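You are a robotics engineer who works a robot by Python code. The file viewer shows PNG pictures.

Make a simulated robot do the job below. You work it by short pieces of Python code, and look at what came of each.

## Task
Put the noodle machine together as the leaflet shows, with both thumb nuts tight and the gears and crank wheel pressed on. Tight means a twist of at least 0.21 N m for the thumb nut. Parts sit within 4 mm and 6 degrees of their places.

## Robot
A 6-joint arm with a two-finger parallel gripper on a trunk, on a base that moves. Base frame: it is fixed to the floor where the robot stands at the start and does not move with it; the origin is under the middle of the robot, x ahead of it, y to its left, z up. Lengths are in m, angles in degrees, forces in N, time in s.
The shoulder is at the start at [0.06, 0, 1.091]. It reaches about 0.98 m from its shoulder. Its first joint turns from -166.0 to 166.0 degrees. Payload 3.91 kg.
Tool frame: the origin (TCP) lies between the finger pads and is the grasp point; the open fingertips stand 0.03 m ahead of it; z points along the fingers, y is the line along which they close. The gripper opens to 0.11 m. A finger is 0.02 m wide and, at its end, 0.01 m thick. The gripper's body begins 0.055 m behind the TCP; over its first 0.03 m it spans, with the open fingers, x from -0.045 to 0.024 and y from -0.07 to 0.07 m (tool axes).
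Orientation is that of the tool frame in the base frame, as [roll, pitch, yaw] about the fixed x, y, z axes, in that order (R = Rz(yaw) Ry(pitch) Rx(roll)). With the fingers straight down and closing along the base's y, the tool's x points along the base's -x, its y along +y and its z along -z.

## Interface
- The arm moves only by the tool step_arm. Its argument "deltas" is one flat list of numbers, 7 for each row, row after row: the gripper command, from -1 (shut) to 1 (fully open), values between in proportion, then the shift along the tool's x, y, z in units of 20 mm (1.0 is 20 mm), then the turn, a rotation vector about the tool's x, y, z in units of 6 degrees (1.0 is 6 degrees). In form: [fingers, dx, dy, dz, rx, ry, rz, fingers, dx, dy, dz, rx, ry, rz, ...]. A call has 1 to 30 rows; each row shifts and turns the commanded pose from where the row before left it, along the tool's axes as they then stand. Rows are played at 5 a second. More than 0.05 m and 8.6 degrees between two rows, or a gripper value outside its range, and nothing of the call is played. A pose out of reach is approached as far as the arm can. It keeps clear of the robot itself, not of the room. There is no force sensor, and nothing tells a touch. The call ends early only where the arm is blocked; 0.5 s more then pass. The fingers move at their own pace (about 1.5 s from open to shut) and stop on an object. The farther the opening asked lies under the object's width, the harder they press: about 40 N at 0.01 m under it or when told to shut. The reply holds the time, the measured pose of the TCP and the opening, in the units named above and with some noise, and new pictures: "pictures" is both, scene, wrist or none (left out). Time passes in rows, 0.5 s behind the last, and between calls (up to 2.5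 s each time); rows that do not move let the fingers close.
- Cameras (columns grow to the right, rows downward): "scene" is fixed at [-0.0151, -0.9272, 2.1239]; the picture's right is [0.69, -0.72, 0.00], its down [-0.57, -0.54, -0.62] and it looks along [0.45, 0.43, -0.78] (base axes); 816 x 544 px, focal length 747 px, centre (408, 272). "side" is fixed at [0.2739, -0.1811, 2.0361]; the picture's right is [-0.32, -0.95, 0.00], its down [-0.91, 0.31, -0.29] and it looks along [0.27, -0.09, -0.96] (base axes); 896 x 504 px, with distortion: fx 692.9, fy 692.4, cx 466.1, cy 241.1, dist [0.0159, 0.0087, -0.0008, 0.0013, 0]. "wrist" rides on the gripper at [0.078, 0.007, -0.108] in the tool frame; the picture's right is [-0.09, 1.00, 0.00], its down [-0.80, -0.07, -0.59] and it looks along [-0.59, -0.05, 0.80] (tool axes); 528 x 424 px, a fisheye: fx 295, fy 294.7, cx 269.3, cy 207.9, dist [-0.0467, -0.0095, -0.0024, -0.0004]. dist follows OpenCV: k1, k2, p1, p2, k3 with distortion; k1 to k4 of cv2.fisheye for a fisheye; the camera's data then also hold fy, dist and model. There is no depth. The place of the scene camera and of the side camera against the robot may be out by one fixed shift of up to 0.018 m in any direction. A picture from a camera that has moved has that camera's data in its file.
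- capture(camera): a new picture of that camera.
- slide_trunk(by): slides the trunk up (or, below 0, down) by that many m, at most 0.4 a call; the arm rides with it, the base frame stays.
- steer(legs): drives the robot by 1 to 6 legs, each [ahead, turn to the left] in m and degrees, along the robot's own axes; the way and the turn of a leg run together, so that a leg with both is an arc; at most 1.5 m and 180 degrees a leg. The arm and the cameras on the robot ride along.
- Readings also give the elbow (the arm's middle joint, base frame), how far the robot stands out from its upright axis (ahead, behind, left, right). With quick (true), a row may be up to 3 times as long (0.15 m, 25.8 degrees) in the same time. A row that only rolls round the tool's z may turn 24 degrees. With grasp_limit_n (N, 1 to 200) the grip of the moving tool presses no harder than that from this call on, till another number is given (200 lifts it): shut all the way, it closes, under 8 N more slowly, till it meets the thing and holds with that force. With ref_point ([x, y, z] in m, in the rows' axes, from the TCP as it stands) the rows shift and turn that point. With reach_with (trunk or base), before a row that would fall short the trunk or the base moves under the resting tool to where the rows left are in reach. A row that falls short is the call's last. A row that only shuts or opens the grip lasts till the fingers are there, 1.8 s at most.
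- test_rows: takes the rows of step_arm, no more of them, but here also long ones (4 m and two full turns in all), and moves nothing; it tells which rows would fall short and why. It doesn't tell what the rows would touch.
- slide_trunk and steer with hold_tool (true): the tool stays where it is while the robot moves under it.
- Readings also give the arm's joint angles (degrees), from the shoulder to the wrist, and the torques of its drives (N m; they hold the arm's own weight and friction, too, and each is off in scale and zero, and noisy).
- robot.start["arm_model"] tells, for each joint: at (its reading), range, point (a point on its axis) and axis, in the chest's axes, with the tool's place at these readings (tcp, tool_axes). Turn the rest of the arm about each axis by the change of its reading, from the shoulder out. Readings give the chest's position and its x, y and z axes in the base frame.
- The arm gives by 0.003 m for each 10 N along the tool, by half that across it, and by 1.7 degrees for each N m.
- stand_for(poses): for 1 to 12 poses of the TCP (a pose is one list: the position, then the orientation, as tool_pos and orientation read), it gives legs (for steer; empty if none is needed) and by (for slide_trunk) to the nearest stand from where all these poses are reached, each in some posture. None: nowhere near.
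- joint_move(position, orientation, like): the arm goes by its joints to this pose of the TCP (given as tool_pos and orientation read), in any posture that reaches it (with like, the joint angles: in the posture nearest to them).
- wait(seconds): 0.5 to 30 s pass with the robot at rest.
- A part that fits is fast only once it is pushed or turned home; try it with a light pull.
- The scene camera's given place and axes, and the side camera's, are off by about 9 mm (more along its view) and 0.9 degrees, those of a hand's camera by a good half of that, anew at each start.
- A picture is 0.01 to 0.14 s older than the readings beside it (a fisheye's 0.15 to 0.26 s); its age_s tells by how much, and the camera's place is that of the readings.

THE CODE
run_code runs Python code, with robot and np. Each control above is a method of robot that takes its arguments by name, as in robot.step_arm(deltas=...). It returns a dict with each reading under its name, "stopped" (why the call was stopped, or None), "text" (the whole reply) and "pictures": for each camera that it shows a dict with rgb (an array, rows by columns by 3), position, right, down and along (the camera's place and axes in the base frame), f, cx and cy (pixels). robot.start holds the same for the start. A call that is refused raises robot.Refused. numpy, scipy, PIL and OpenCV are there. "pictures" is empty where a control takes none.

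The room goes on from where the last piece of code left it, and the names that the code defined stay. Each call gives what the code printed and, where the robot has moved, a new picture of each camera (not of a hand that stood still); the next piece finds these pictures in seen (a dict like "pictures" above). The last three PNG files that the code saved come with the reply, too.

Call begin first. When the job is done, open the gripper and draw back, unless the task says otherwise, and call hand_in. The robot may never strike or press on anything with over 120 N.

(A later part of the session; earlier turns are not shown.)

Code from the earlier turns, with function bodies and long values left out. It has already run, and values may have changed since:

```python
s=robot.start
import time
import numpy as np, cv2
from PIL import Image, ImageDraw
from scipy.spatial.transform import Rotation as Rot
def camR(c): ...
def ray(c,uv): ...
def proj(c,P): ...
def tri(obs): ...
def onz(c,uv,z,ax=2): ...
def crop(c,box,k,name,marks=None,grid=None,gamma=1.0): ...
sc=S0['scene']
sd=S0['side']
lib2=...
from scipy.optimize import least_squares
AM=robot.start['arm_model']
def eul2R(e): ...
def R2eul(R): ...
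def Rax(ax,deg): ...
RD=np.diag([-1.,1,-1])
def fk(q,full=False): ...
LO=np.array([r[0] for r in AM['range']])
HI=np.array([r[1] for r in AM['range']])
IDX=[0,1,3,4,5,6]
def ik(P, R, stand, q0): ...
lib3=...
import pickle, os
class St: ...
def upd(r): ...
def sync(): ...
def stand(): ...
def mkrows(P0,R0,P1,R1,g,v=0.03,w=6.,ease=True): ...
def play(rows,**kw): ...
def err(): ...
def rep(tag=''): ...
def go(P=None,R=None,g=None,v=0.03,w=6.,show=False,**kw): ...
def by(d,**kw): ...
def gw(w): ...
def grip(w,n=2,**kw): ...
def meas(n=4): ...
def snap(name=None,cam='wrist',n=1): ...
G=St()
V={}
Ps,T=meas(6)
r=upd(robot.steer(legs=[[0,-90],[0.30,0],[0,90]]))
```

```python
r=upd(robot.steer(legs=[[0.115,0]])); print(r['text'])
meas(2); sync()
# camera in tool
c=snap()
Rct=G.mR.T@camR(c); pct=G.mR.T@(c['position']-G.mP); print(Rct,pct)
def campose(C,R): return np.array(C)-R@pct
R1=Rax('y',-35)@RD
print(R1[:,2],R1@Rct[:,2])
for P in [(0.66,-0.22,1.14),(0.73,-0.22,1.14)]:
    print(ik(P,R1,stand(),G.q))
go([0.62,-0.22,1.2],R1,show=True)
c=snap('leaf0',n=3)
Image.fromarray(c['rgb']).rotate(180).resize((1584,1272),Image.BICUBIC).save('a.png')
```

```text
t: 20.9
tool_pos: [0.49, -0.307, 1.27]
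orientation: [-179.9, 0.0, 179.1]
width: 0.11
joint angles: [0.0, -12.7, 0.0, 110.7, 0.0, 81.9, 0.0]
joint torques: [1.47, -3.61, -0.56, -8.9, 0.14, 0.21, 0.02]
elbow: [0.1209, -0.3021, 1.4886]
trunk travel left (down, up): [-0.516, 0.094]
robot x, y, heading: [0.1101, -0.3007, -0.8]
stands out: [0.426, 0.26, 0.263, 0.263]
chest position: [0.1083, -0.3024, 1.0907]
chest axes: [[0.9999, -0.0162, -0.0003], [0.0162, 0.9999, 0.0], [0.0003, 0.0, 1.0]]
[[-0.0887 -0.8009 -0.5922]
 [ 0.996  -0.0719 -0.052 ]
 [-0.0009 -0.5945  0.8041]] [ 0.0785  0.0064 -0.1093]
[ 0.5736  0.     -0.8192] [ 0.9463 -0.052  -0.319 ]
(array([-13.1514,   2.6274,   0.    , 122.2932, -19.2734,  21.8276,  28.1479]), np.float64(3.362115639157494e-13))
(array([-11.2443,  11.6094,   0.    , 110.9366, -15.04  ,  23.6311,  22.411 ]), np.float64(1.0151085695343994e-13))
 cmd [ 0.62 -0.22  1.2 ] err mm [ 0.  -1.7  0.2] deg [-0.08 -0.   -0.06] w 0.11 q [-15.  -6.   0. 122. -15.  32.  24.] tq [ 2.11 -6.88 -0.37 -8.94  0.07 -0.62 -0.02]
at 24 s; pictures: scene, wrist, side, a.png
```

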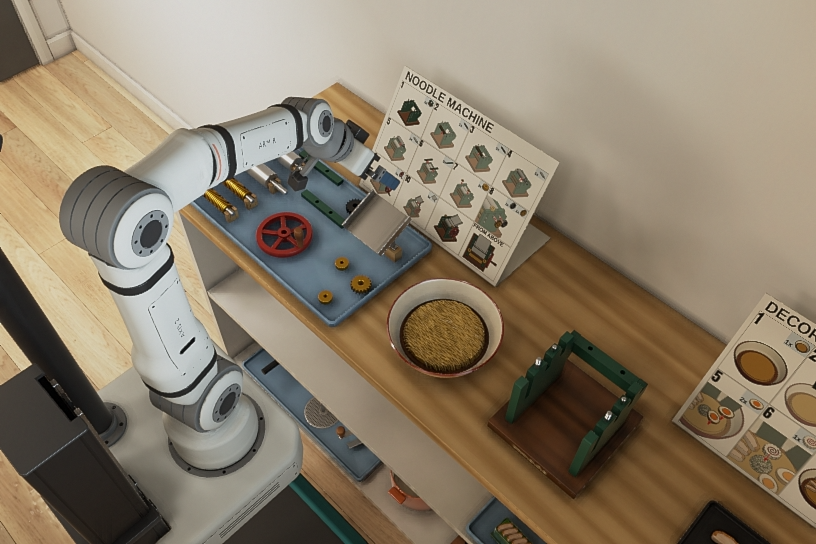

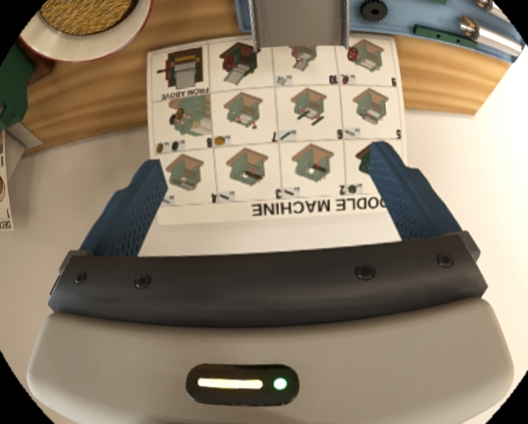

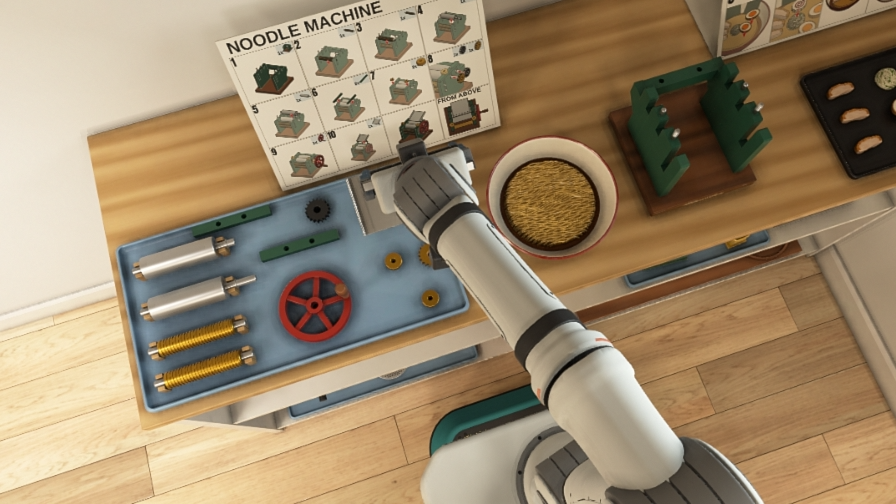

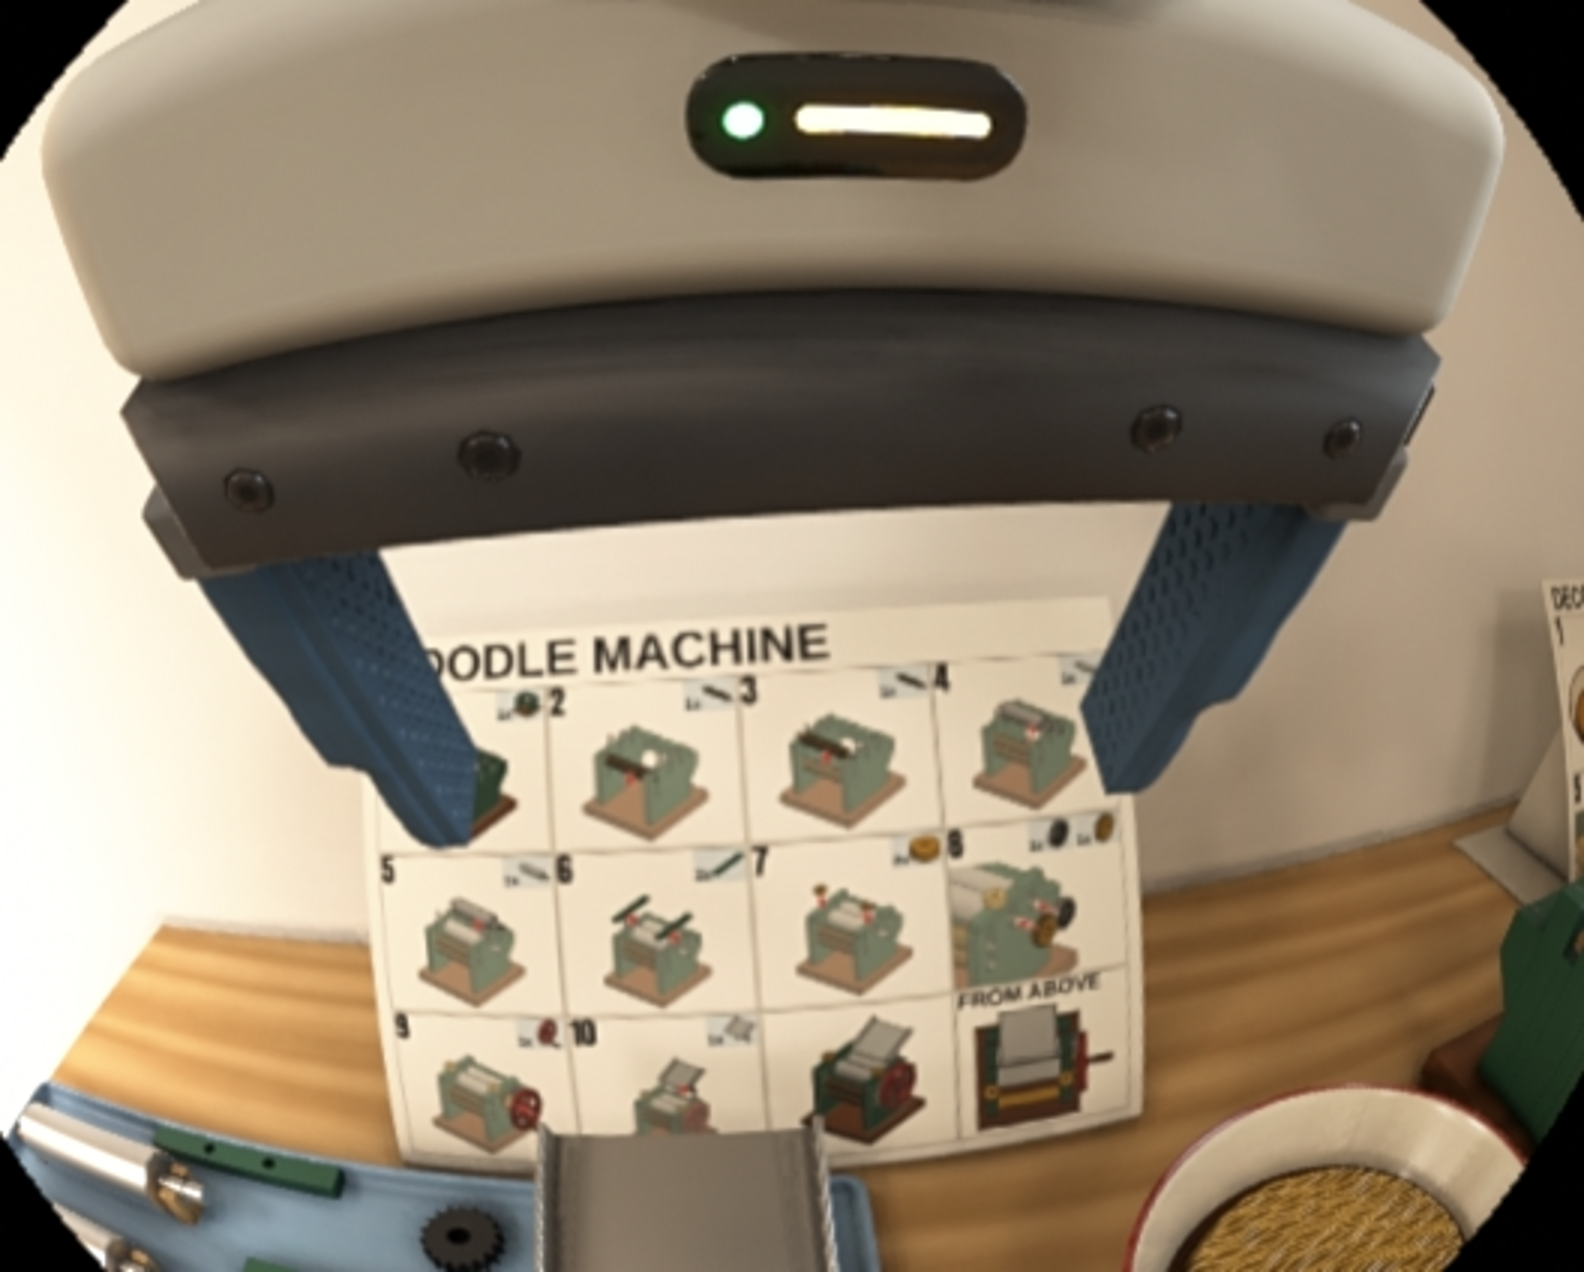

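```python
c=V['leaf0']
def inv(x,y): return (527-(x/3-.33),423-(y/3-.33))
for n,a,b,w in [('TR',(558,163),None,inv(1110,597)),('BR',(496,286),(500,126),inv(1142,1115)),('BL',(360,186),(283,190),inv(400,1163)),('chuteL',(373.5,190),(346.5,178),inv(542,1125)),('chuteR',(411,217),(409,159),inv(818,1120)),('blackgear',None,(316.5,209),inv(460,1237))]:
    o=[(c,w)]+([(sc,a)] if a else [])+([(sd,b)] if b else [])
    print(n,*tri(o))
print(c['raw'], G.mR.T@(c['position']-G.mP), G.R.T@(c['position']-G.P))
```

```text
TR [ 0.9328 -0.4167  1.1243] [array([5.5, 7.5]), array([0.1, 8.3])]
BR [ 0.7799 -0.4145  0.8853] [array([ 0.6, 11.1]), array([-1.4,  6. ]), array([-2.2,  5.1])]
BL [ 0.7799 -0.0149  0.8964] [array([ 3.2, 12.3]), array([0.2, 6.4]), array([0. , 5.5])]
chuteL [ 0.7154 -0.1302  1.0126] [array([ 3.4, 16.8]), array([0.3, 6.7]), array([-1.,  6.])]
chuteR [ 0.7177 -0.2323  1.0066] [array([ 1.4, 16.7]), array([-0.7,  6.5]), array([-2. ,  5.9])]
blackgear [ 0.7443 -0.0546  0.8556] [array([-3.3,  4.3]), array([-1.3,  5.4])]
{'position': array([ 0.4935, -0.2135,  1.2448]), 'right': array([0.0713, 0.9962, 0.0486]), 'down': array([ 0.3182, -0.069 ,  0.9455]), 'along': array([ 0.9454, -0.052 , -0.3219])} [ 0.078   0.008  -0.1091] [ 0.0779  0.0065 -0.1093]
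at 24 s; pictures: none, as the robot has not moved
```

```python
pct=np.array([0.078,0.007,-0.1085])
def lookat(T,d,ang,tilt):
    R=Rax('y',-tilt)@RD; C=np.array(T)-d*np.array([np.sin(np.radians(ang)),0,-np.cos(np.radians(ang))])
    return C-R@pct,R
def rect(c,O,ex,ey,W,H,res):
    xs,ys=np.meshgrid(np.arange(int(W/res))*res,np.arange(int(H/res))*res)
    P=np.array(O)+xs[...,None]*np.array(ex)+ys[...,None]*np.array(ey)
    uv=proj(c,P.reshape(-1,3)).reshape(xs.shape+(2,)).astype(np.float32)
    return cv2.remap(c['rgb'],uv[...,0],uv[...,1],cv2.INTER_CUBIC)
outs=[]
for nm,T in [('l4',(0.891,-0.35,1.075)),('l8',(0.848,-0.35,1.004)),('l6',(0.848,-0.2,1.004)),('l5',(0.848,-0.08,1.004)),('l2',(0.891,-0.2,1.075))]:
    P,R=lookat(T,0.215,55,33)
    go(P,R,show=True); robot.wait(seconds=0.5)
    c=snap(nm,n=3)
    outs.append(Image.fromarray(c['rgb']).crop((130,20,410,240)).rotate(180).resize((840,660),Image.BICUBIC))
W=Image.new('RGB',(1680,660)); W.paste(outs[0],(0,0)); W.paste(outs[1],(840,0)); W.save('a.png')
W=Image.new('RGB',(1680,660)); W.paste(outs[2],(0,0)); W.paste(outs[3],(840,0)); W.save('b.png'); outs[4].save('c.png')
```

```text
cmd [ 0.8394 -0.357   1.1498] err mm [ 0.   0.2 -0.6] deg [-0.08 -0.    0.25] w 0.11 q [  5.  26.   0.  88.   6.  34. -10.] tq [  1.59 -16.8   -0.55  -9.42   0.1   -0.63   0.06]
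 cmd [ 0.7964 -0.357   1.0788] err mm [ 0.7  0.  -0.4] deg [-0.17 -0.1   0.29] w 0.11 q [  5.  24.   0. 102.  10.  21. -14.] tq [  1.47 -15.63  -0.39  -8.65   0.11  -0.45   0.07]
 cmd [ 0.7964 -0.207   1.0788] err mm [ 0.2  1.6 -0.5] deg [-0.17 -0.1   0.19] w 0.11 q [-12.  25.   0. 101. -15.  22.  23.] tq [  2.   -16.28  -0.46  -8.02   0.12  -0.61  -0.05]
 cmd [ 0.7964 -0.087   1.0788] err mm [-0.8  0.1  0.1] deg [-0.08 -0.1   0.25] w 0.11 q [-24.  29.   0.  94. -26.  28.  42.] tq [  1.86 -18.32  -0.46  -8.56  -0.04  -0.44  -0.06]
 cmd [ 0.8394 -0.207   1.1498] err mm [ 0.8  1.1 -1.4] deg [-0.08 -0.1   0.25] w 0.11 q [-10.  26.   0.  87.  -9.  34.  15.] tq [  1.22 -17.17  -0.48  -8.92  -0.09  -0.63   0.08]
at 37 s; pictures: scene, wrist, side, a.png, b.png, c.png
```

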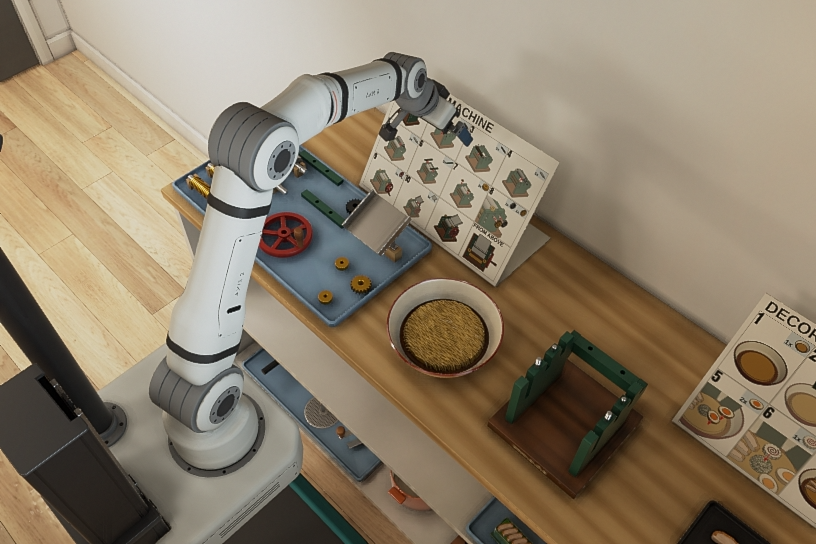

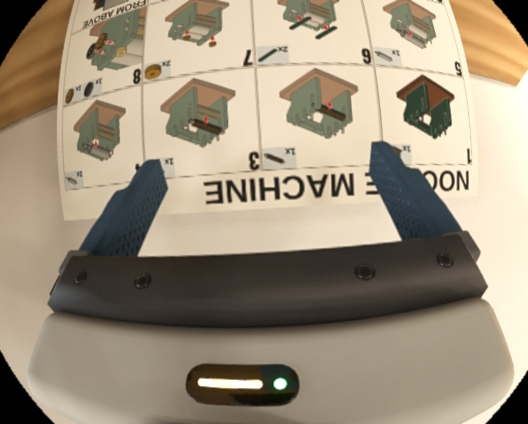

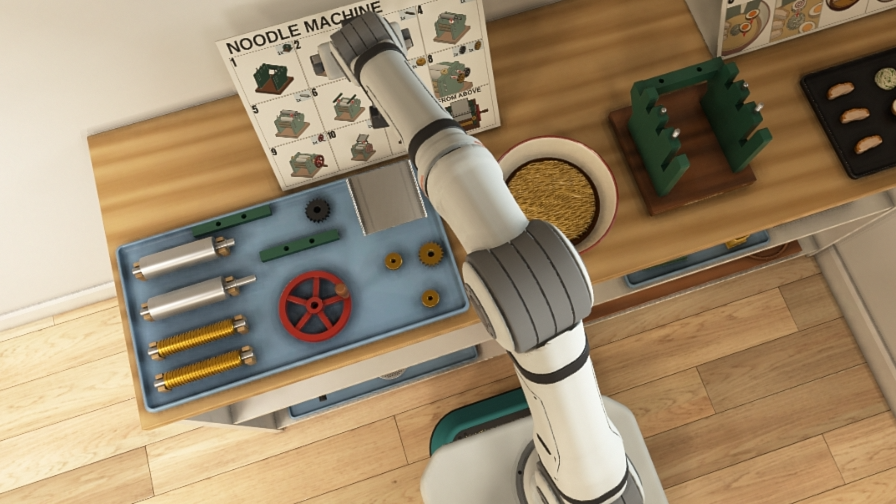

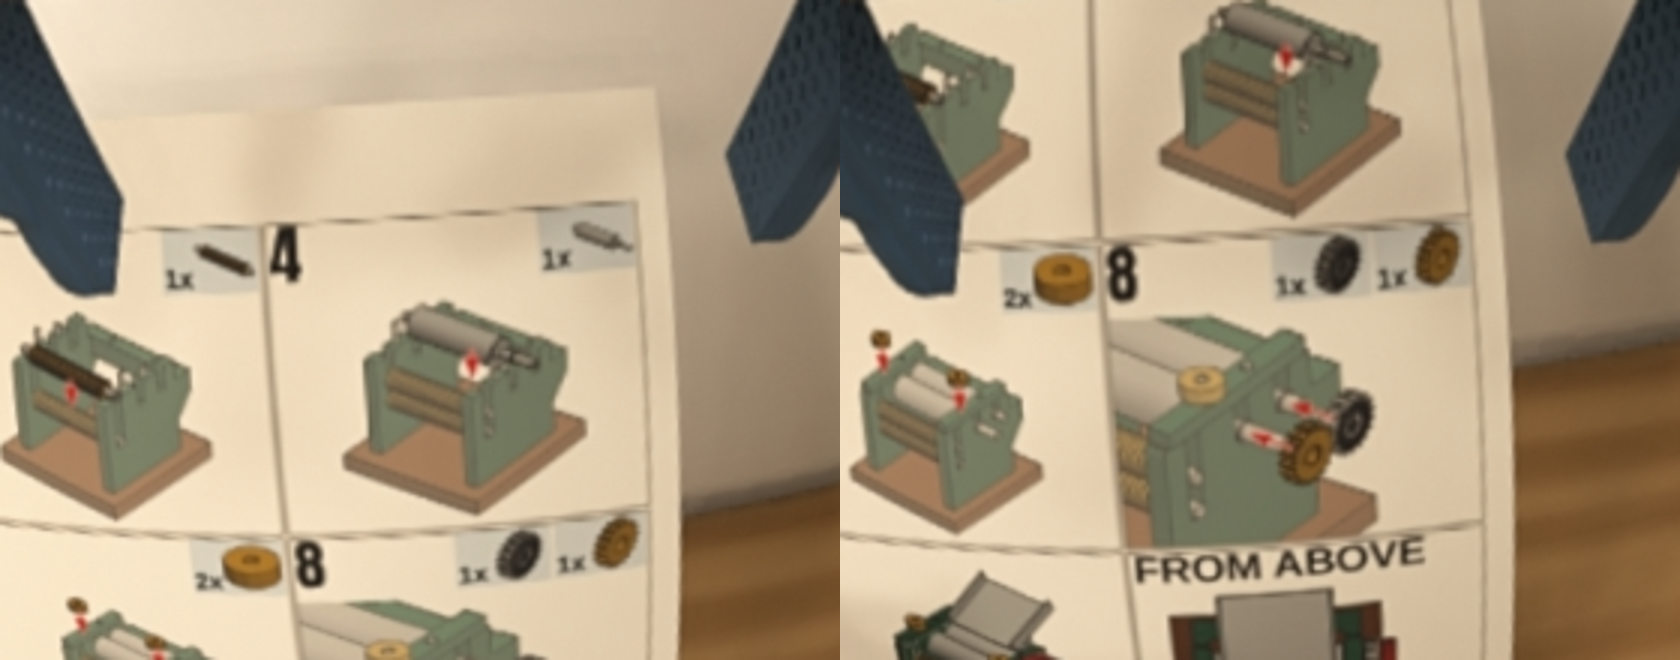

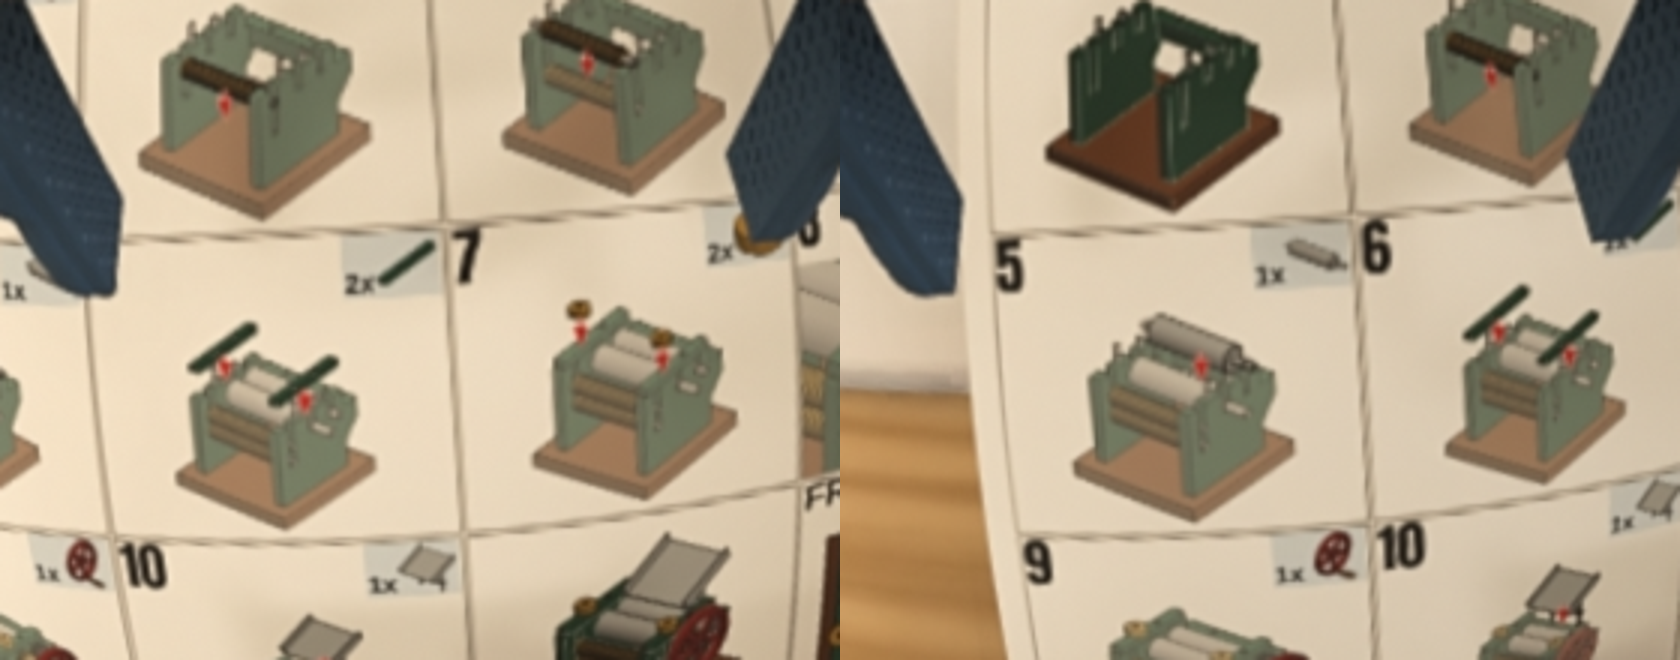

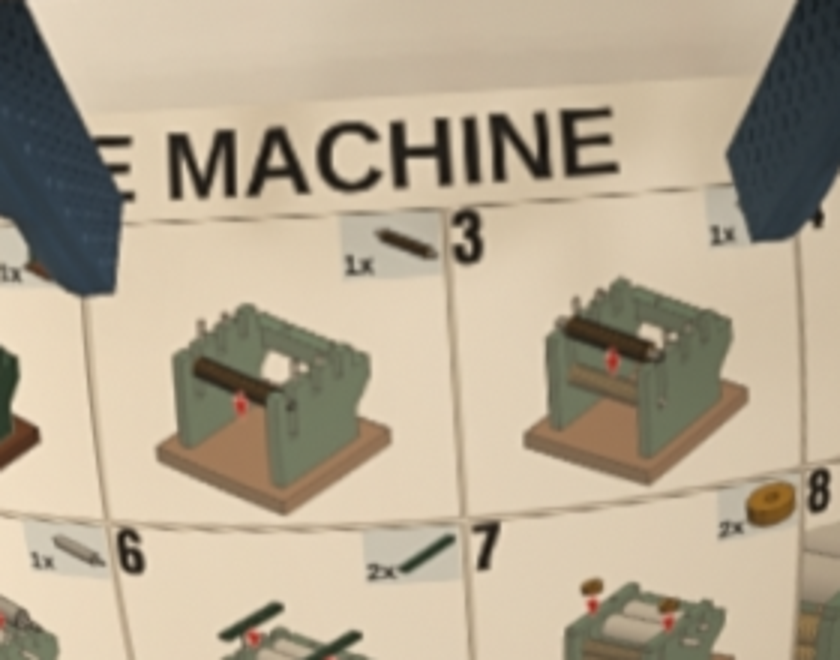

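```python
def RY(yaw=0,tilt=0,roll=0): return Rax('z',yaw)@Rax('y',-tilt)@Rax('x',roll)@RD
def view(T,d,yaw=0,tilt=0,off=20,roll=0):
    R=RY(yaw,tilt,roll); dirn=R@np.array([-np.sin(np.radians(off)),0,np.cos(np.radians(off))])
    return np.array(T)-d*dirn-R@pct,R
# leaflet bottom row first, then the calibration views
plan=[('l9',(0.806,-0.07,0.933),0.25,0,18,20),('l12',(0.806,-0.35,0.933),0.25,0,18,20)]
for i,(yaw,tilt) in enumerate([(0,10),(-40,5),(-80,0),(-40,20),(0,25),(40,20),(80,0),(40,5),(0,-10)]):
    plan.append(('ca%d'%i,(0.80,-0.2,0.97),0.31,yaw,tilt,20))
q=G.q
for nm,T,d,yaw,tilt,off in plan:
    P,R=view(T,d,yaw,tilt,off); q,e=ik(P,R,stand(),q); tips=[P+R@np.array([0,sg*0.065,0.03]) for sg in(-1,1)]
    print(nm,P,q.round(),round(e,1),[round(float((t-np.array([0.78,0,0.89]))@np.array([-0.857,0,0.515])),3) for t in tips],round(min(t[2] for t in tips),3))
```

```text
l9 [ 0.7598 -0.077   1.0509] [-24.  31.   0.  91. -11.  41.  30.] 0.0 [0.078, 0.078] 1.022
l12 [ 0.7598 -0.357   1.0509] [  5.  26.   0. 100.   3.  36.  -8.] 0.0 [0.078, 0.078] 1.022
ca0 [ 0.7407 -0.207   1.1452] [-11.  22.   0.  89.  -2.  59.  11.] 0.0 [0.145, 0.145] 1.116
ca1 [ 0.7619 -0.1772  1.1497] [-14.  29.   0.  77.  -4.  71.  55.] 0.0 [0.168, 0.096] 1.12
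ca2 [ 0.7882 -0.1736  1.1528] [-12.  35.   0.  67.  -0.  78.  92.] 0.0 [0.168, 0.058] 1.123
ca3 [ 0.7274 -0.1482  1.1322] [-22.  23.   0.  92. -21.  57.  72.] 0.0 [0.184, 0.113] 1.104
ca4 [ 0.6973 -0.207   1.1238] [-13.  12.   0. 111.  -9.  34.  19.] 0.0 [0.166, 0.166] 1.097
ca5 [ 0.7364 -0.2625  1.1322] [ -0.  19.   0.  98.  17.  49. -50.] 0.0 [0.105, 0.177] 1.104
ca6 [ 0.802  -0.2288  1.1528] [ -7.  36.   0.  65.  -0.  79. -73.] 0.0 [0.046, 0.156] 1.123
ca7 [ 0.7709 -0.2335  1.1497] [ -6.  29.   0.  78.   3.  69. -35.] 0.0 [0.089, 0.16] 1.12
ca8 [ 0.8041 -0.207   1.1549] [-9. 44.  0. 51.  1. 95.  8.] 0.0 [0.105, 0.105] 1.125
at 37 s; pictures: none, as the robot has not moved
```

```python
outs=[]
for nm,T,d,yaw,tilt,off in plan:
    P,R=view(T,d,yaw,tilt,off)
    if nm[0]=='l': go(P+[0,0,0.07],R)
    go(P,R); meas(1); c=snap(nm,n=2)
    e,a=err(); print(nm,e.round(1),a.round(2),'cam-cmd',((G.R.T@(c['position']-G.P)-pct)*1000).round(1),'cam-meas',((G.mR.T@(c['position']-G.mP)-pct)*1000).round(1),stand())
    if nm[0]=='l':
        outs.append(Image.fromarray(c['rgb']).crop((130,20,410,240)).rotate(180).resize((840,660),Image.BICUBIC)); by([0,0,0.07])
W=Image.new('RGB',(1680,660)); W.paste(outs[0],(0,0)); W.paste(outs[1],(840,0)); W.save('a.png')
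def sheet(names,fn,cols=3):
    W=Image.new('RGB',(528*cols,270*((len(names)+cols-1)//cols)))
    for i,n in enumerate(names):
        im=Image.fromarray(V[n]['rgb'][:270]); ImageDraw.Draw(im).text((3,3),n,fill=(255,0,255)); W.paste(im,(528*(i%cols),270*(i//cols)))
    W.save(fn)
sheet(['ca%d'%i for i in range(9)],'b.png')
```

```text
l9 [ 1.5 -0.9  0.6] [-0.1  -0.2  -0.03] cam-cmd [ 0.  -0.2  0.5] cam-meas [1.3 0.5 0.3] (0.1101, -0.3007, -0.8, 1.0907)
l12 [0.4 0.3 0.6] [-0.1  -0.2  -0.03] cam-cmd [-0.6  0.2  1.2] cam-meas [-0.4 -0.3  1.4] (0.1101, -0.3007, -0.8, 1.0907)
ca0 [ 0.8 -2.2  0.2] [ 0.2  -0.3   0.24] cam-cmd [ 2.  -1.6  0.4] cam-meas [2.3 1.3 0.1] (0.1101, -0.3007, -0.8, 1.0907)
ca1 [ 1.   0.7 -0.6] [ 0.1  -0.35  0.33] cam-cmd [ 0.3 -1.9  0.5] cam-meas [ 0.2 -2.1 -0.3] (0.1101, -0.3007, -0.8, 1.0907)
ca2 [ 1.3 -0.5 -0.5] [-0.12  0.08  0.2 ] cam-cmd [-0.7  0.1  1.1] cam-meas [-0.3 -1.   0.5] (0.1101, -0.3007, -0.8, 1.0907)
ca3 [-0.3 -0.4 -1.1] [-0.06 -0.08 -0.1 ] cam-cmd [-0.3 -0.3  0.5] cam-meas [-0.8  0.  -0.7] (0.1101, -0.3007, -0.8, 1.0907)
ca4 [-0.4 -0.1  0.7] [-0.   0.1  0.2] cam-cmd [ 1.2 -1.   0.1] cam-meas [ 1.2 -0.5  1.1] (0.1101, -0.3007, -0.8, 1.0907)
ca5 [ 0.9 -0.2  0.1] [ 0.06 -0.21  0.07] cam-cmd [ 0.6 -0.5 -0.3] cam-meas [ 0.7  0.2 -0.7] (0.1101, -0.3007, -0.8, 1.0907)
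ca6 [-0.  -0.1  0.1] [-0.03 -0.2   0.  ] cam-cmd [ 0.4 -0.1  0.5] cam-meas [ 0.3 -0.5  0.6] (0.1101, -0.3007, -0.8, 1.0907)
ca7 [-0.1 -0.6  0.2] [ 0.13 -0.15  0.3 ] cam-cmd [ 0.5 -0.8  1.1] cam-meas [-0.3  0.   1.1] (0.1101, -0.3007, -0.8, 1.0907)
ca8 [ 0.8 -0.4 -0.4] [ 0.2  -0.1   0.37] cam-cmd [ 0.1 -0.4 -0.7] cam-meas [ 0.7  0.8 -1.1] (0.1101, -0.3007, -0.8, 1.0907)
at 76 s; pictures: scene, wrist, side, a.png, b.png
```

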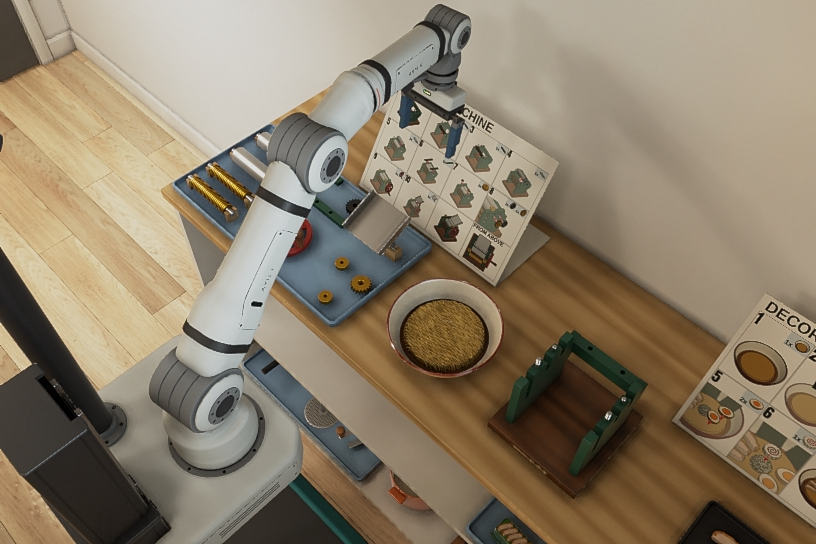

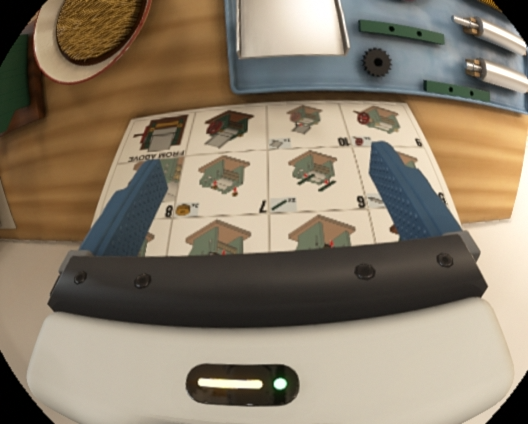

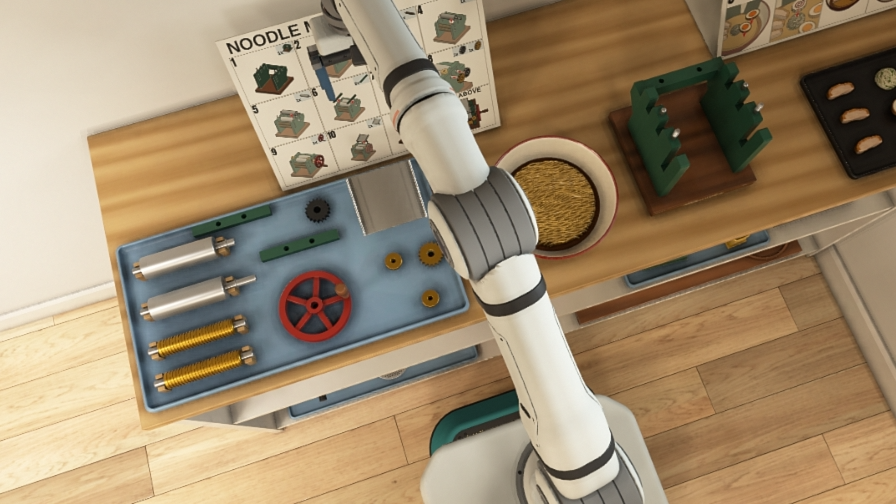

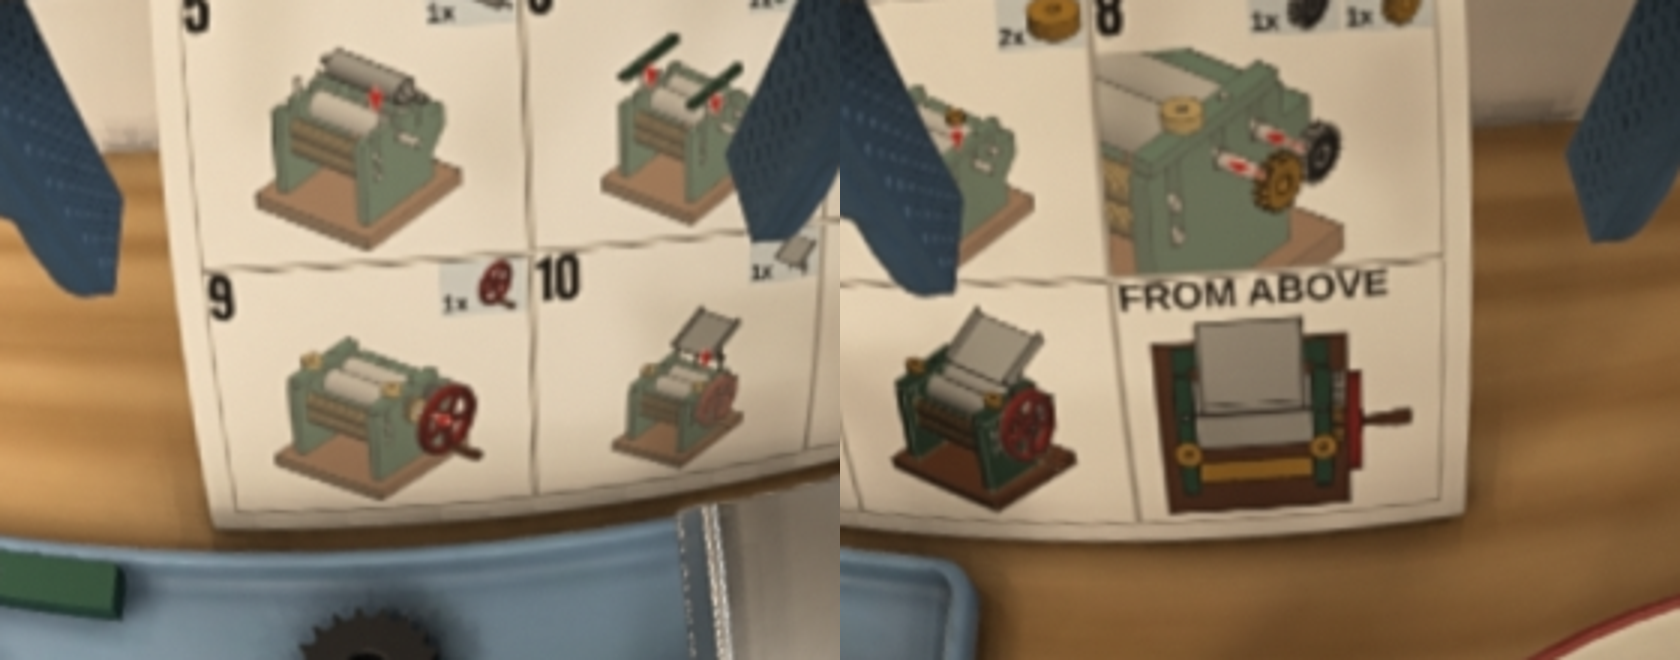

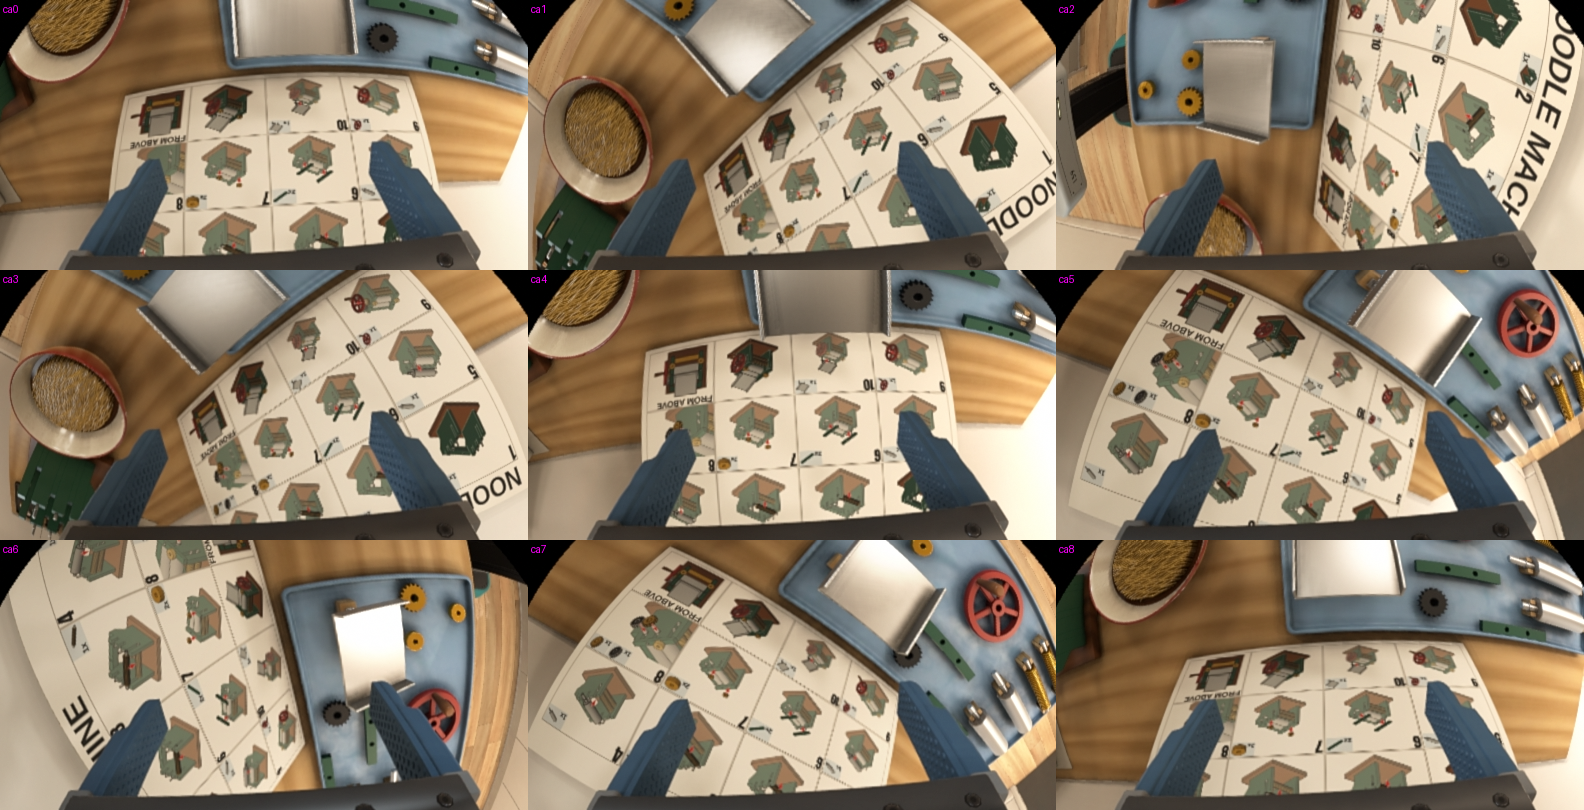

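```python
lib4 = r'''
def setpose(c,P,R,HE):
    Rc=R@HE[1]; c['position']=P+R@HE[0]; c['right'],c['down'],c['along']=Rc.T; return c
def rect(c,O,ex,ey,W,H,res,mask=None):
    xs,ys=np.meshgrid(np.arange(int(W/res))*res,np.arange(int(H/res))*res)
    P=np.array(O)+xs[...,None]*np.array(ex)+ys[...,None]*np.array(ey)
    uv=proj(c,P.reshape(-1,3)).reshape(xs.shape+(2,)).astype(np.float32)
    im=cv2.remap(c['rgb'],uv[...,0],uv[...,1],cv2.INTER_CUBIC)
    if mask is None: return im
    return im,cv2.remap(mask,uv[...,0],uv[...,1],cv2.INTER_NEAREST),uv
def sheet(names,fn,cols=3):
    W=Image.new('RGB',(528*cols,270*((len(names)+cols-1)//cols)))
    for i,n in enumerate(names):
        im=Image.fromarray(V[n]['rgb'][:270]); ImageDraw.Draw(im).text((3,3),n,fill=(255,0,255)); W.paste(im,(528*(i%cols),270*(i//cols)))
    W.save(fn)
def RY(yaw=0,tilt=0,roll=0): return Rax('z',yaw)@Rax('y',-tilt)@Rax('x',roll)@RD
def view(T,d,yaw=0,tilt=0,off=20,roll=0):
    R=RY(yaw,tilt,roll); dirn=R@np.array([-np.sin(np.radians(off)),0,np.cos(np.radians(off))])
    return np.array(T)-d*dirn-R@pct,R
'''
open('lib4.py','w').write(lib4); exec(lib4)
MASK=np.zeros((424,528),np.uint8); cv2.circle(MASK,(269,208),290,255,-1)
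cv2.fillPoly(MASK,[np.array([[0,250],[60,245],[140,152],[172,152],[172,195],[150,250],[395,235],[362,175],[364,135],[392,135],[470,225],[528,225],[528,424],[0,424]])],0)
MASK[:3]=0; MASK[:,:3]=0; MASK[:,-3:]=0
names=['leaf0','l4','l8','l6','l5','l2','l9','l12']+['ca%d'%i for i in range(9)]
R0=Rot.from_matrix(np.array([V[n]['cR'].T@camR(V[n]) for n in names])).mean().as_matrix()
p0=np.mean([V[n]['cR'].T@(V[n]['position']-V[n]['cP']) for n in names],0); print(R0,p0)
HE0=(p0,R0)
O=np.array([0.93,0.0,1.14]); ey=np.array([-0.515,0,-0.857]); ex=np.array([0,-1.,0])
sift=cv2.SIFT_create(contrastThreshold=0.02); F={}
for n in names:
    c=setpose(V[n],V[n]['cP'],V[n]['cR'],HE0)
    im,m,uv=rect(c,O,ex,ey,0.43,0.31,0.0005,MASK)
    kp,de=sift.detectAndCompute(cv2.cvtColor(im,cv2.COLOR_RGB2GRAY),cv2.erode(m,np.ones((15,15))))
    xy=np.array([k.pt for k in kp]); P=O+xy[:,:1]*0.0005*ex+xy[:,1:]*0.0005*ey
    F[n]=(xy,de,proj(c,P))
bf=cv2.BFMatcher(); M=[]
for i,a in enumerate(names):
    for j,b in enumerate(names[:i]):
        D=np.linalg.norm(F[a][0][:,None]-F[b][0][None],axis=2)<50
        ms=bf.knnMatch(F[a][1],F[b][1],k=2,mask=D.astype(np.uint8))
        g=[(m[0].queryIdx,m[0].trainIdx) for m in ms if len(m)==2 and m[0].distance<0.7*m[1].distance]
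        if len(g)<15: continue
        g=np.array(g); H,inl=cv2.findHomography(F[a][0][g[:,0]],F[b][0][g[:,1]],cv2.RANSAC,2.0)
        g=g[inl[:,0]>0]
        if len(g)>=15:
            g=g[np.random.permutation(len(g))[:60]]; M.append((a,b,F[a][2][g[:,0]],F[b][2][g[:,1]]))
print(len(M),sum(len(m[2]) for m in M))
cI=dict(V['l4']); cI.update(position=np.zeros(3),right=np.array([1.,0,0]),down=np.array([0,1.,0]),along=np.array([0,0,1.]))
MR=[(names.index(a),names.index(b),ray(cI,ua),ray(cI,ub)) for a,b,ua,ub in M]
def unpack(x):
    HE=(p0+x[:3]/1000,R0@Rot.from_rotvec(np.radians(x[3:6])).as_matrix()); cams=[]
    for i,n in enumerate(names):
        d=x[9+6*i:15+6*i]; R=Rot.from_rotvec(np.radians(d[3:])).as_matrix()@V[n]['cR']; P=V[n]['cP']+d[:3]/1000
        cams.append((P+R@HE[0],R@HE[1]))
    nn=Rot.from_rotvec(np.radians(x[6])*ex+np.radians(x[7])*ey).apply([-0.857,0,0.515]); dd=nn@np.array([0.85,-0.2,1.0067])+x[8]/1000
    return HE,cams,nn,dd
def res(x,sp=0.4,sr=0.08):
    HE,cams,nn,dd=unpack(x); r=[]
    for i,j,ra,rb in MR:
        d=ra@cams[i][1].T; P=cams[i][0]+d*((dd-nn@cams[i][0])/(d@nn))[:,None]
        q=(P-cams[j][0])@cams[j][1]; q/=np.linalg.norm(q,axis=1)[:,None]
        r.append(((q-rb)[:,:2]*295/1.0).ravel())
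    d=x[9:].reshape(-1,6)
    return np.r_[np.concatenate(r),(d[:,:3]/sp).ravel(),(d[:,3:]/sr).ravel()]
t=time.time(); sol=least_squares(res,np.zeros(9+6*len(names)),loss='soft_l1',max_nfev=25); print(time.time()-t)
x=sol.x; print(x[:9]); print(np.std(sol.fun[:-6*len(names)])); print(x[9:].reshape(-1,6).round(2))
print(np.sqrt(np.diag(np.linalg.inv(sol.jac.T@sol.jac)))[:9])
```

```text
[[-0.0851 -0.8001 -0.5938]
 [ 0.9964 -0.0688 -0.0501]
 [-0.0007 -0.5959  0.8031]] [ 0.0781  0.0065 -0.1082]
109 6193
15.065355777740479
[ -6.1335   2.7771   4.5352  -0.3772  -0.0943  -0.1507   0.8613   0.9651 -29.2705]
1.3459735986961863
[[-0.49  0.15 -0.01  0.03  0.11 -0.07]
 [ 0.16  0.37  0.05 -0.04  0.06  0.03]
 [ 0.01 -0.01  0.43 -0.03  0.04  0.01]
 [-0.05  0.32 -0.22 -0.03  0.09  0.04]
 [-0.41  0.24 -0.06 -0.04  0.11  0.04]
 [ 0.12 -0.25 -0.69 -0.03  0.06  0.04]
 [ 0.74  0.02  0.34 -0.07 -0.06 -0.26]
 [ 0.66 -0.04  0.13 -0.08 -0.05 -0.3 ]
 [ 0.44 -0.94  0.57  0.15 -0.21 -0.14]
 [-0.13 -0.15  0.01  0.1  -0.2   0.07]
 [-0.05  0.16 -0.22 -0.16  0.02  0.07]
 [-0.13 -0.39 -0.37  0.03 -0.   -0.4 ]
 [-0.32  0.1   0.12  0.04  0.02  0.02]
 [ 0.04  0.17  0.21  0.07 -0.02 -0.02]
 [ 0.12 -0.49 -0.44 -0.03 -0.03 -0.24]
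 [-0.23 -0.11  0.09  0.06 -0.12  0.06]
 [-0.04  0.18 -0.08  0.11  0.01  0.1 ]]
[0.3465 0.358  0.578  0.0601 0.0732 0.0708 0.0657 0.0841 0.4211]
at 76 s; pictures: none, as the robot has not moved
```

```python
def rematch(x):
    HE,cams,nn,dd=unpack(x)
    e1=ex-nn*(ex@nn); e1/=np.linalg.norm(e1); e2=np.cross(e1,nn); e2*=np.sign(e2@ey); O2=O+nn*(dd-nn@O)
    I={}
    for i,n in enumerate(names):
        c=dict(V[n]); c['position']=cams[i][0]; c['right'],c['down'],c['along']=cams[i][1].T
        im,m,uv=rect(c,O2,e1,e2,0.43,0.31,0.0005,MASK)
        g=cv2.cvtColor(im,cv2.COLOR_RGB2GRAY).astype(np.float32); g=cv2.GaussianBlur(g,(0,0),1.2); g=g/(cv2.GaussianBlur(g,(0,0),10)+1)
        I[n]=(np.clip(g*160,0,255).astype(np.uint8),cv2.erode(m,np.ones((35,35))),c,im)
    med=np.nanmedian([np.where(I[n][1]>0,I[n][0],np.nan) for n in names],0); med=np.nan_to_num(med,nan=160).astype(np.uint8)
    mm=np.zeros_like(med); mm[40:-45,50:-50]=255
    pts=cv2.goodFeaturesToTrack(med,200,0.05,18,mask=mm,blockSize=11); obs=[]
    for i,n in enumerate(names):
        p,st,er=cv2.calcOpticalFlowPyrLK(med,I[n][0],pts,None,winSize=(27,27),maxLevel=1)
        for k in range(len(pts)):
            u,v=p[k,0]; u0,v0=pts[k,0]
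            if st[k] and 0<=v<619 and 0<=u<859 and I[n][1][int(v),int(u)] and np.hypot(u-u0,v-v0)<5:
                a=cv2.getRectSubPix(med,(27,27),(float(u0),float(v0))).ravel(); b=cv2.getRectSubPix(I[n][0],(27,27),(float(u),float(v))).ravel()
                if np.corrcoef(a,b)[0,1]>0.9: obs.append((i,k,*proj(I[n][2],O2+u*0.0005*e1+v*0.0005*e2)))
    Image.fromarray(med).save('a.png')
    return np.array(obs),O2+pts[:,0,:1]*0.0005*e1+pts[:,0,1:]*0.0005*e2
import warnings; warnings.filterwarnings('ignore')
obs,PT=rematch(x); print(obs.shape)
oi=obs[:,0].astype(int); ok=obs[:,1].astype(int)
def res2(x,sp=0.4,sr=0.12,intr=False):
    HE,cams,nn,dd=unpack(x[:-4]); c=dict(cI)
    c['cx']+=x[-4]; c['cy']+=x[-3]; c['f']+=x[-2]; c['fy']+=x[-2]; c['dist']=cI['dist']+[x[-1]*0.01,0,0,0]
    rr=ray(c,obs[:,2:]); C=np.array([a[0] for a in cams])[oi]; RR=np.array([a[1] for a in cams])[oi]
    d=np.einsum('nij,nj->ni',RR,rr); t=(dd-C@nn)/(d@nn); P=C+d*t[:,None]; w=(abs(d@nn)/t)**2
    Pm=np.stack([np.bincount(ok,P[:,a]*w) for a in range(3)],1)/np.maximum(np.bincount(ok,w),1e-9)[:,None]
    q=np.einsum('nji,nj->ni',RR,Pm[ok]-C); r=(proj(c,q)-obs[:,2:]).ravel()/0.3
    dv=x[9:-4].reshape(-1,6)
    return np.r_[r,(dv[:,:3]/sp).ravel(),(dv[:,3:]/sr).ravel(),x[-4:]/(2 if intr else 0.001)]
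for intr in (False,True):
    sol=least_squares(res2,np.r_[x,0,0,0,0],loss='soft_l1',max_nfev=25,kwargs=dict(intr=intr)); x2=sol.x
    print(x2[:9],x2[-4:],np.std(sol.fun[:2*len(obs)])*0.3); print(x2[9:-4].reshape(-1,6).round(2))
    print(np.sqrt(np.diag(np.linalg.inv(sol.jac.T@sol.jac)))[[0,1,2,3,4,5,-4,-3,-2,-1]])
```

```text
(1740, 4)
[ -6.1652   2.8517   4.8235  -0.3884  -0.1037  -0.1148   0.905    0.959  -29.4024] [ 0.      0.     -0.     -0.0001] 0.0758239281373534
[[-0.25  0.3   0.16  0.01  0.17 -0.08]
 [ 0.1   0.36 -0.01 -0.02  0.09  0.03]
 [-0.01  0.06  0.47 -0.04  0.09  0.01]
 [-0.11  0.43 -0.2  -0.06  0.11  0.03]
 [-0.27  0.22  0.05 -0.06  0.16  0.03]
 [ 0.12 -0.24 -0.73 -0.04  0.09  0.04]
 [ 0.82  0.1   0.21 -0.1  -0.1  -0.28]
 [ 0.74 -0.04  0.07 -0.06 -0.04 -0.28]
 [ 0.3  -0.7   0.57  0.13 -0.26 -0.16]
 [ 0.08 -0.34 -0.09  0.15 -0.16  0.09]
 [-0.22  0.27 -0.26 -0.19 -0.01  0.09]
 [-0.18 -0.24 -0.52  0.03 -0.03 -0.42]
 [-0.21  0.01  0.18  0.06  0.05  0.04]
 [-0.06  0.01  0.22  0.1  -0.05  0.03]
 [ 0.13 -0.41 -0.38 -0.03 -0.07 -0.23]
 [-0.21 -0.25  0.04  0.08 -0.15  0.1 ]
 [-0.02  0.17 -0.05  0.13 -0.02  0.13]]
[0.3425 0.3298 0.5834 0.0705 0.0771 0.0759 0.001  0.001  0.001  0.001 ]
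[ -6.1272   2.7821   4.2628  -0.5626   0.0323  -0.0774   0.9116   0.9872 -29.0965] [ 0.6965  0.8058  0.1135 -0.0511] 0.07317971913545289
[[-0.34  0.26  0.17  0.01  0.16 -0.07]
 [ 0.02  0.26 -0.04  0.02  0.03 -0.  ]
 [-0.02  0.01  0.4   0.    0.05 -0.01]
 [-0.06  0.42 -0.17 -0.07  0.07  0.05]
 [-0.36  0.22  0.   -0.1   0.08  0.09]
 [ 0.13 -0.28 -0.65 -0.04  0.04  0.05]
 [ 0.7   0.04  0.21 -0.12 -0.11 -0.2 ]
 [ 0.59 -0.01  0.01 -0.05 -0.05 -0.31]
 [ 0.26 -0.71  0.61  0.12 -0.23 -0.15]
 [ 0.07 -0.26 -0.02  0.16 -0.14  0.07]
 [-0.07  0.19 -0.17 -0.14  0.04  0.07]
 [-0.14 -0.23 -0.44  0.04 -0.01 -0.44]
 [-0.23 -0.    0.21  0.05  0.05  0.06]
 [ 0.06  0.15  0.21  0.07 -0.02  0.04]
 [ 0.1  -0.28 -0.42 -0.08 -0.05 -0.25]
 [-0.11 -0.25 -0.01  0.06 -0.1   0.12]
 [-0.17  0.18 -0.03  0.12  0.02  0.14]]
[0.3483 0.3178 0.6489 0.0883 0.089  0.0763 0.2455 0.2876 0.3191 0.0522]
at 76 s; pictures: a.png
```

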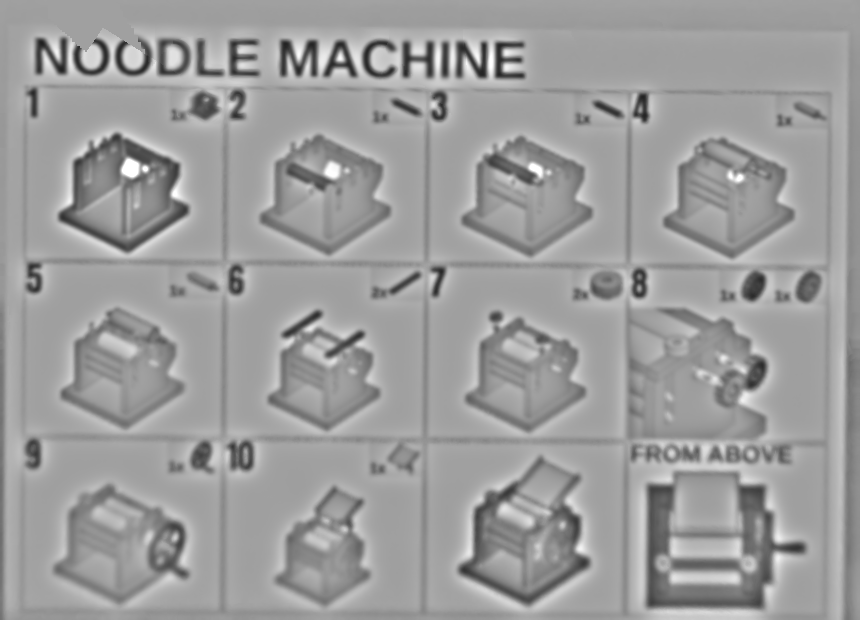

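```python
HE=unpack(x2[:-4])[0]; INTR=x2[-4:].copy(); print(HE)
pickle.dump((HE,INTR),open('he.pkl','wb'))
_snap=snap
def fixintr(c):
    if c.get('model')=='fisheye' and not c.get('fixed'):
        c['cx']+=INTR[0]; c['cy']+=INTR[1]; c['f']+=INTR[2]; c['fy']+=INTR[2]; c['dist']=c['dist']+[INTR[3]*0.01,0,0,0]; c['fixed']=True
    return c
def snap(name=None,n=2):
    c=_snap(name,'wrist',n); fixintr(c); setpose(c,G.P,G.R,HE); return c
for n in V: setpose(fixintr(V[n]),V[n]['cP'],V[n]['cR'],HE)
cT=setpose(dict(V['l4']),np.zeros(3),np.eye(3),HE)
pts=[[a,b*c_,z] for a in(-0.01,0.01) for b in(-1,1) for c_ in (0.055,0.065) for z in (0.03,0.02,0.01,0,-0.01,-0.02)]
crop(V['l4'],(60,120,480,270),4,'a.png',marks=proj(cT,pts),gamma=0.6)
pct=HE[0]
go([0.68,-0.15,1.15],RD)
tv=[('t0',[0.56,-0.20,1.06],0),('t1',[0.56,-0.04,1.06],0),('t2',[0.70,-0.02,1.06],0),('t3',[0.70,0.15,1.06],0),('t4',[0.56,0.15,1.06],0),('t5',[0.58,0.15,1.06],90),('t6',[0.70,0.15,1.06],90),('t7',[0.68,0.0,1.08],90),('t8',[0.56,-0.06,1.06],90)]
q=G.q
for nm,P,yaw in tv:
    q,e=ik(P,RY(yaw),stand(),q); print(nm,q.round(),round(e,1))
go([0.56,-0.2,1.15])
for nm,P,yaw in tv:
    go(P,RY(yaw),w=8); meas(1); snap(nm)
sheet([t[0] for t in tv],'b.png')
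```

```text
(array([ 0.072 ,  0.0093, -0.104 ]), array([[-0.0837, -0.7944, -0.6016],
       [ 0.9965, -0.0669, -0.0502],
       [-0.0004, -0.6037,  0.7972]]))
t0 [-15.   9.   0. 122.  -0.  49.  15.] 0.0
t1 [-35.  17.   0. 111.  -0.  52.  34.] 0.0
t2 [-29.  34.   0.  84.  -0.  63.  28.] 0.0
t3 [-41.  49.   0.  55.  -0.  75.  40.] 0.0
t4 [-50.  33.   0.  84.  -0.  62.  49.] 0.0
t5 [-49.  35.   0.  81.  -0.  64. -42.] 0.0
t6 [-41.  49.   0.  55.  -0.  75. -50.] 0.0
t7 [-31.  32.   0.  84.  -0.  64. -59.] 0.0
t8 [-33.  16.   0. 113.  -0.  52. -58.] 0.0
at 103 s; pictures: scene, wrist, side, a.png, b.png
```

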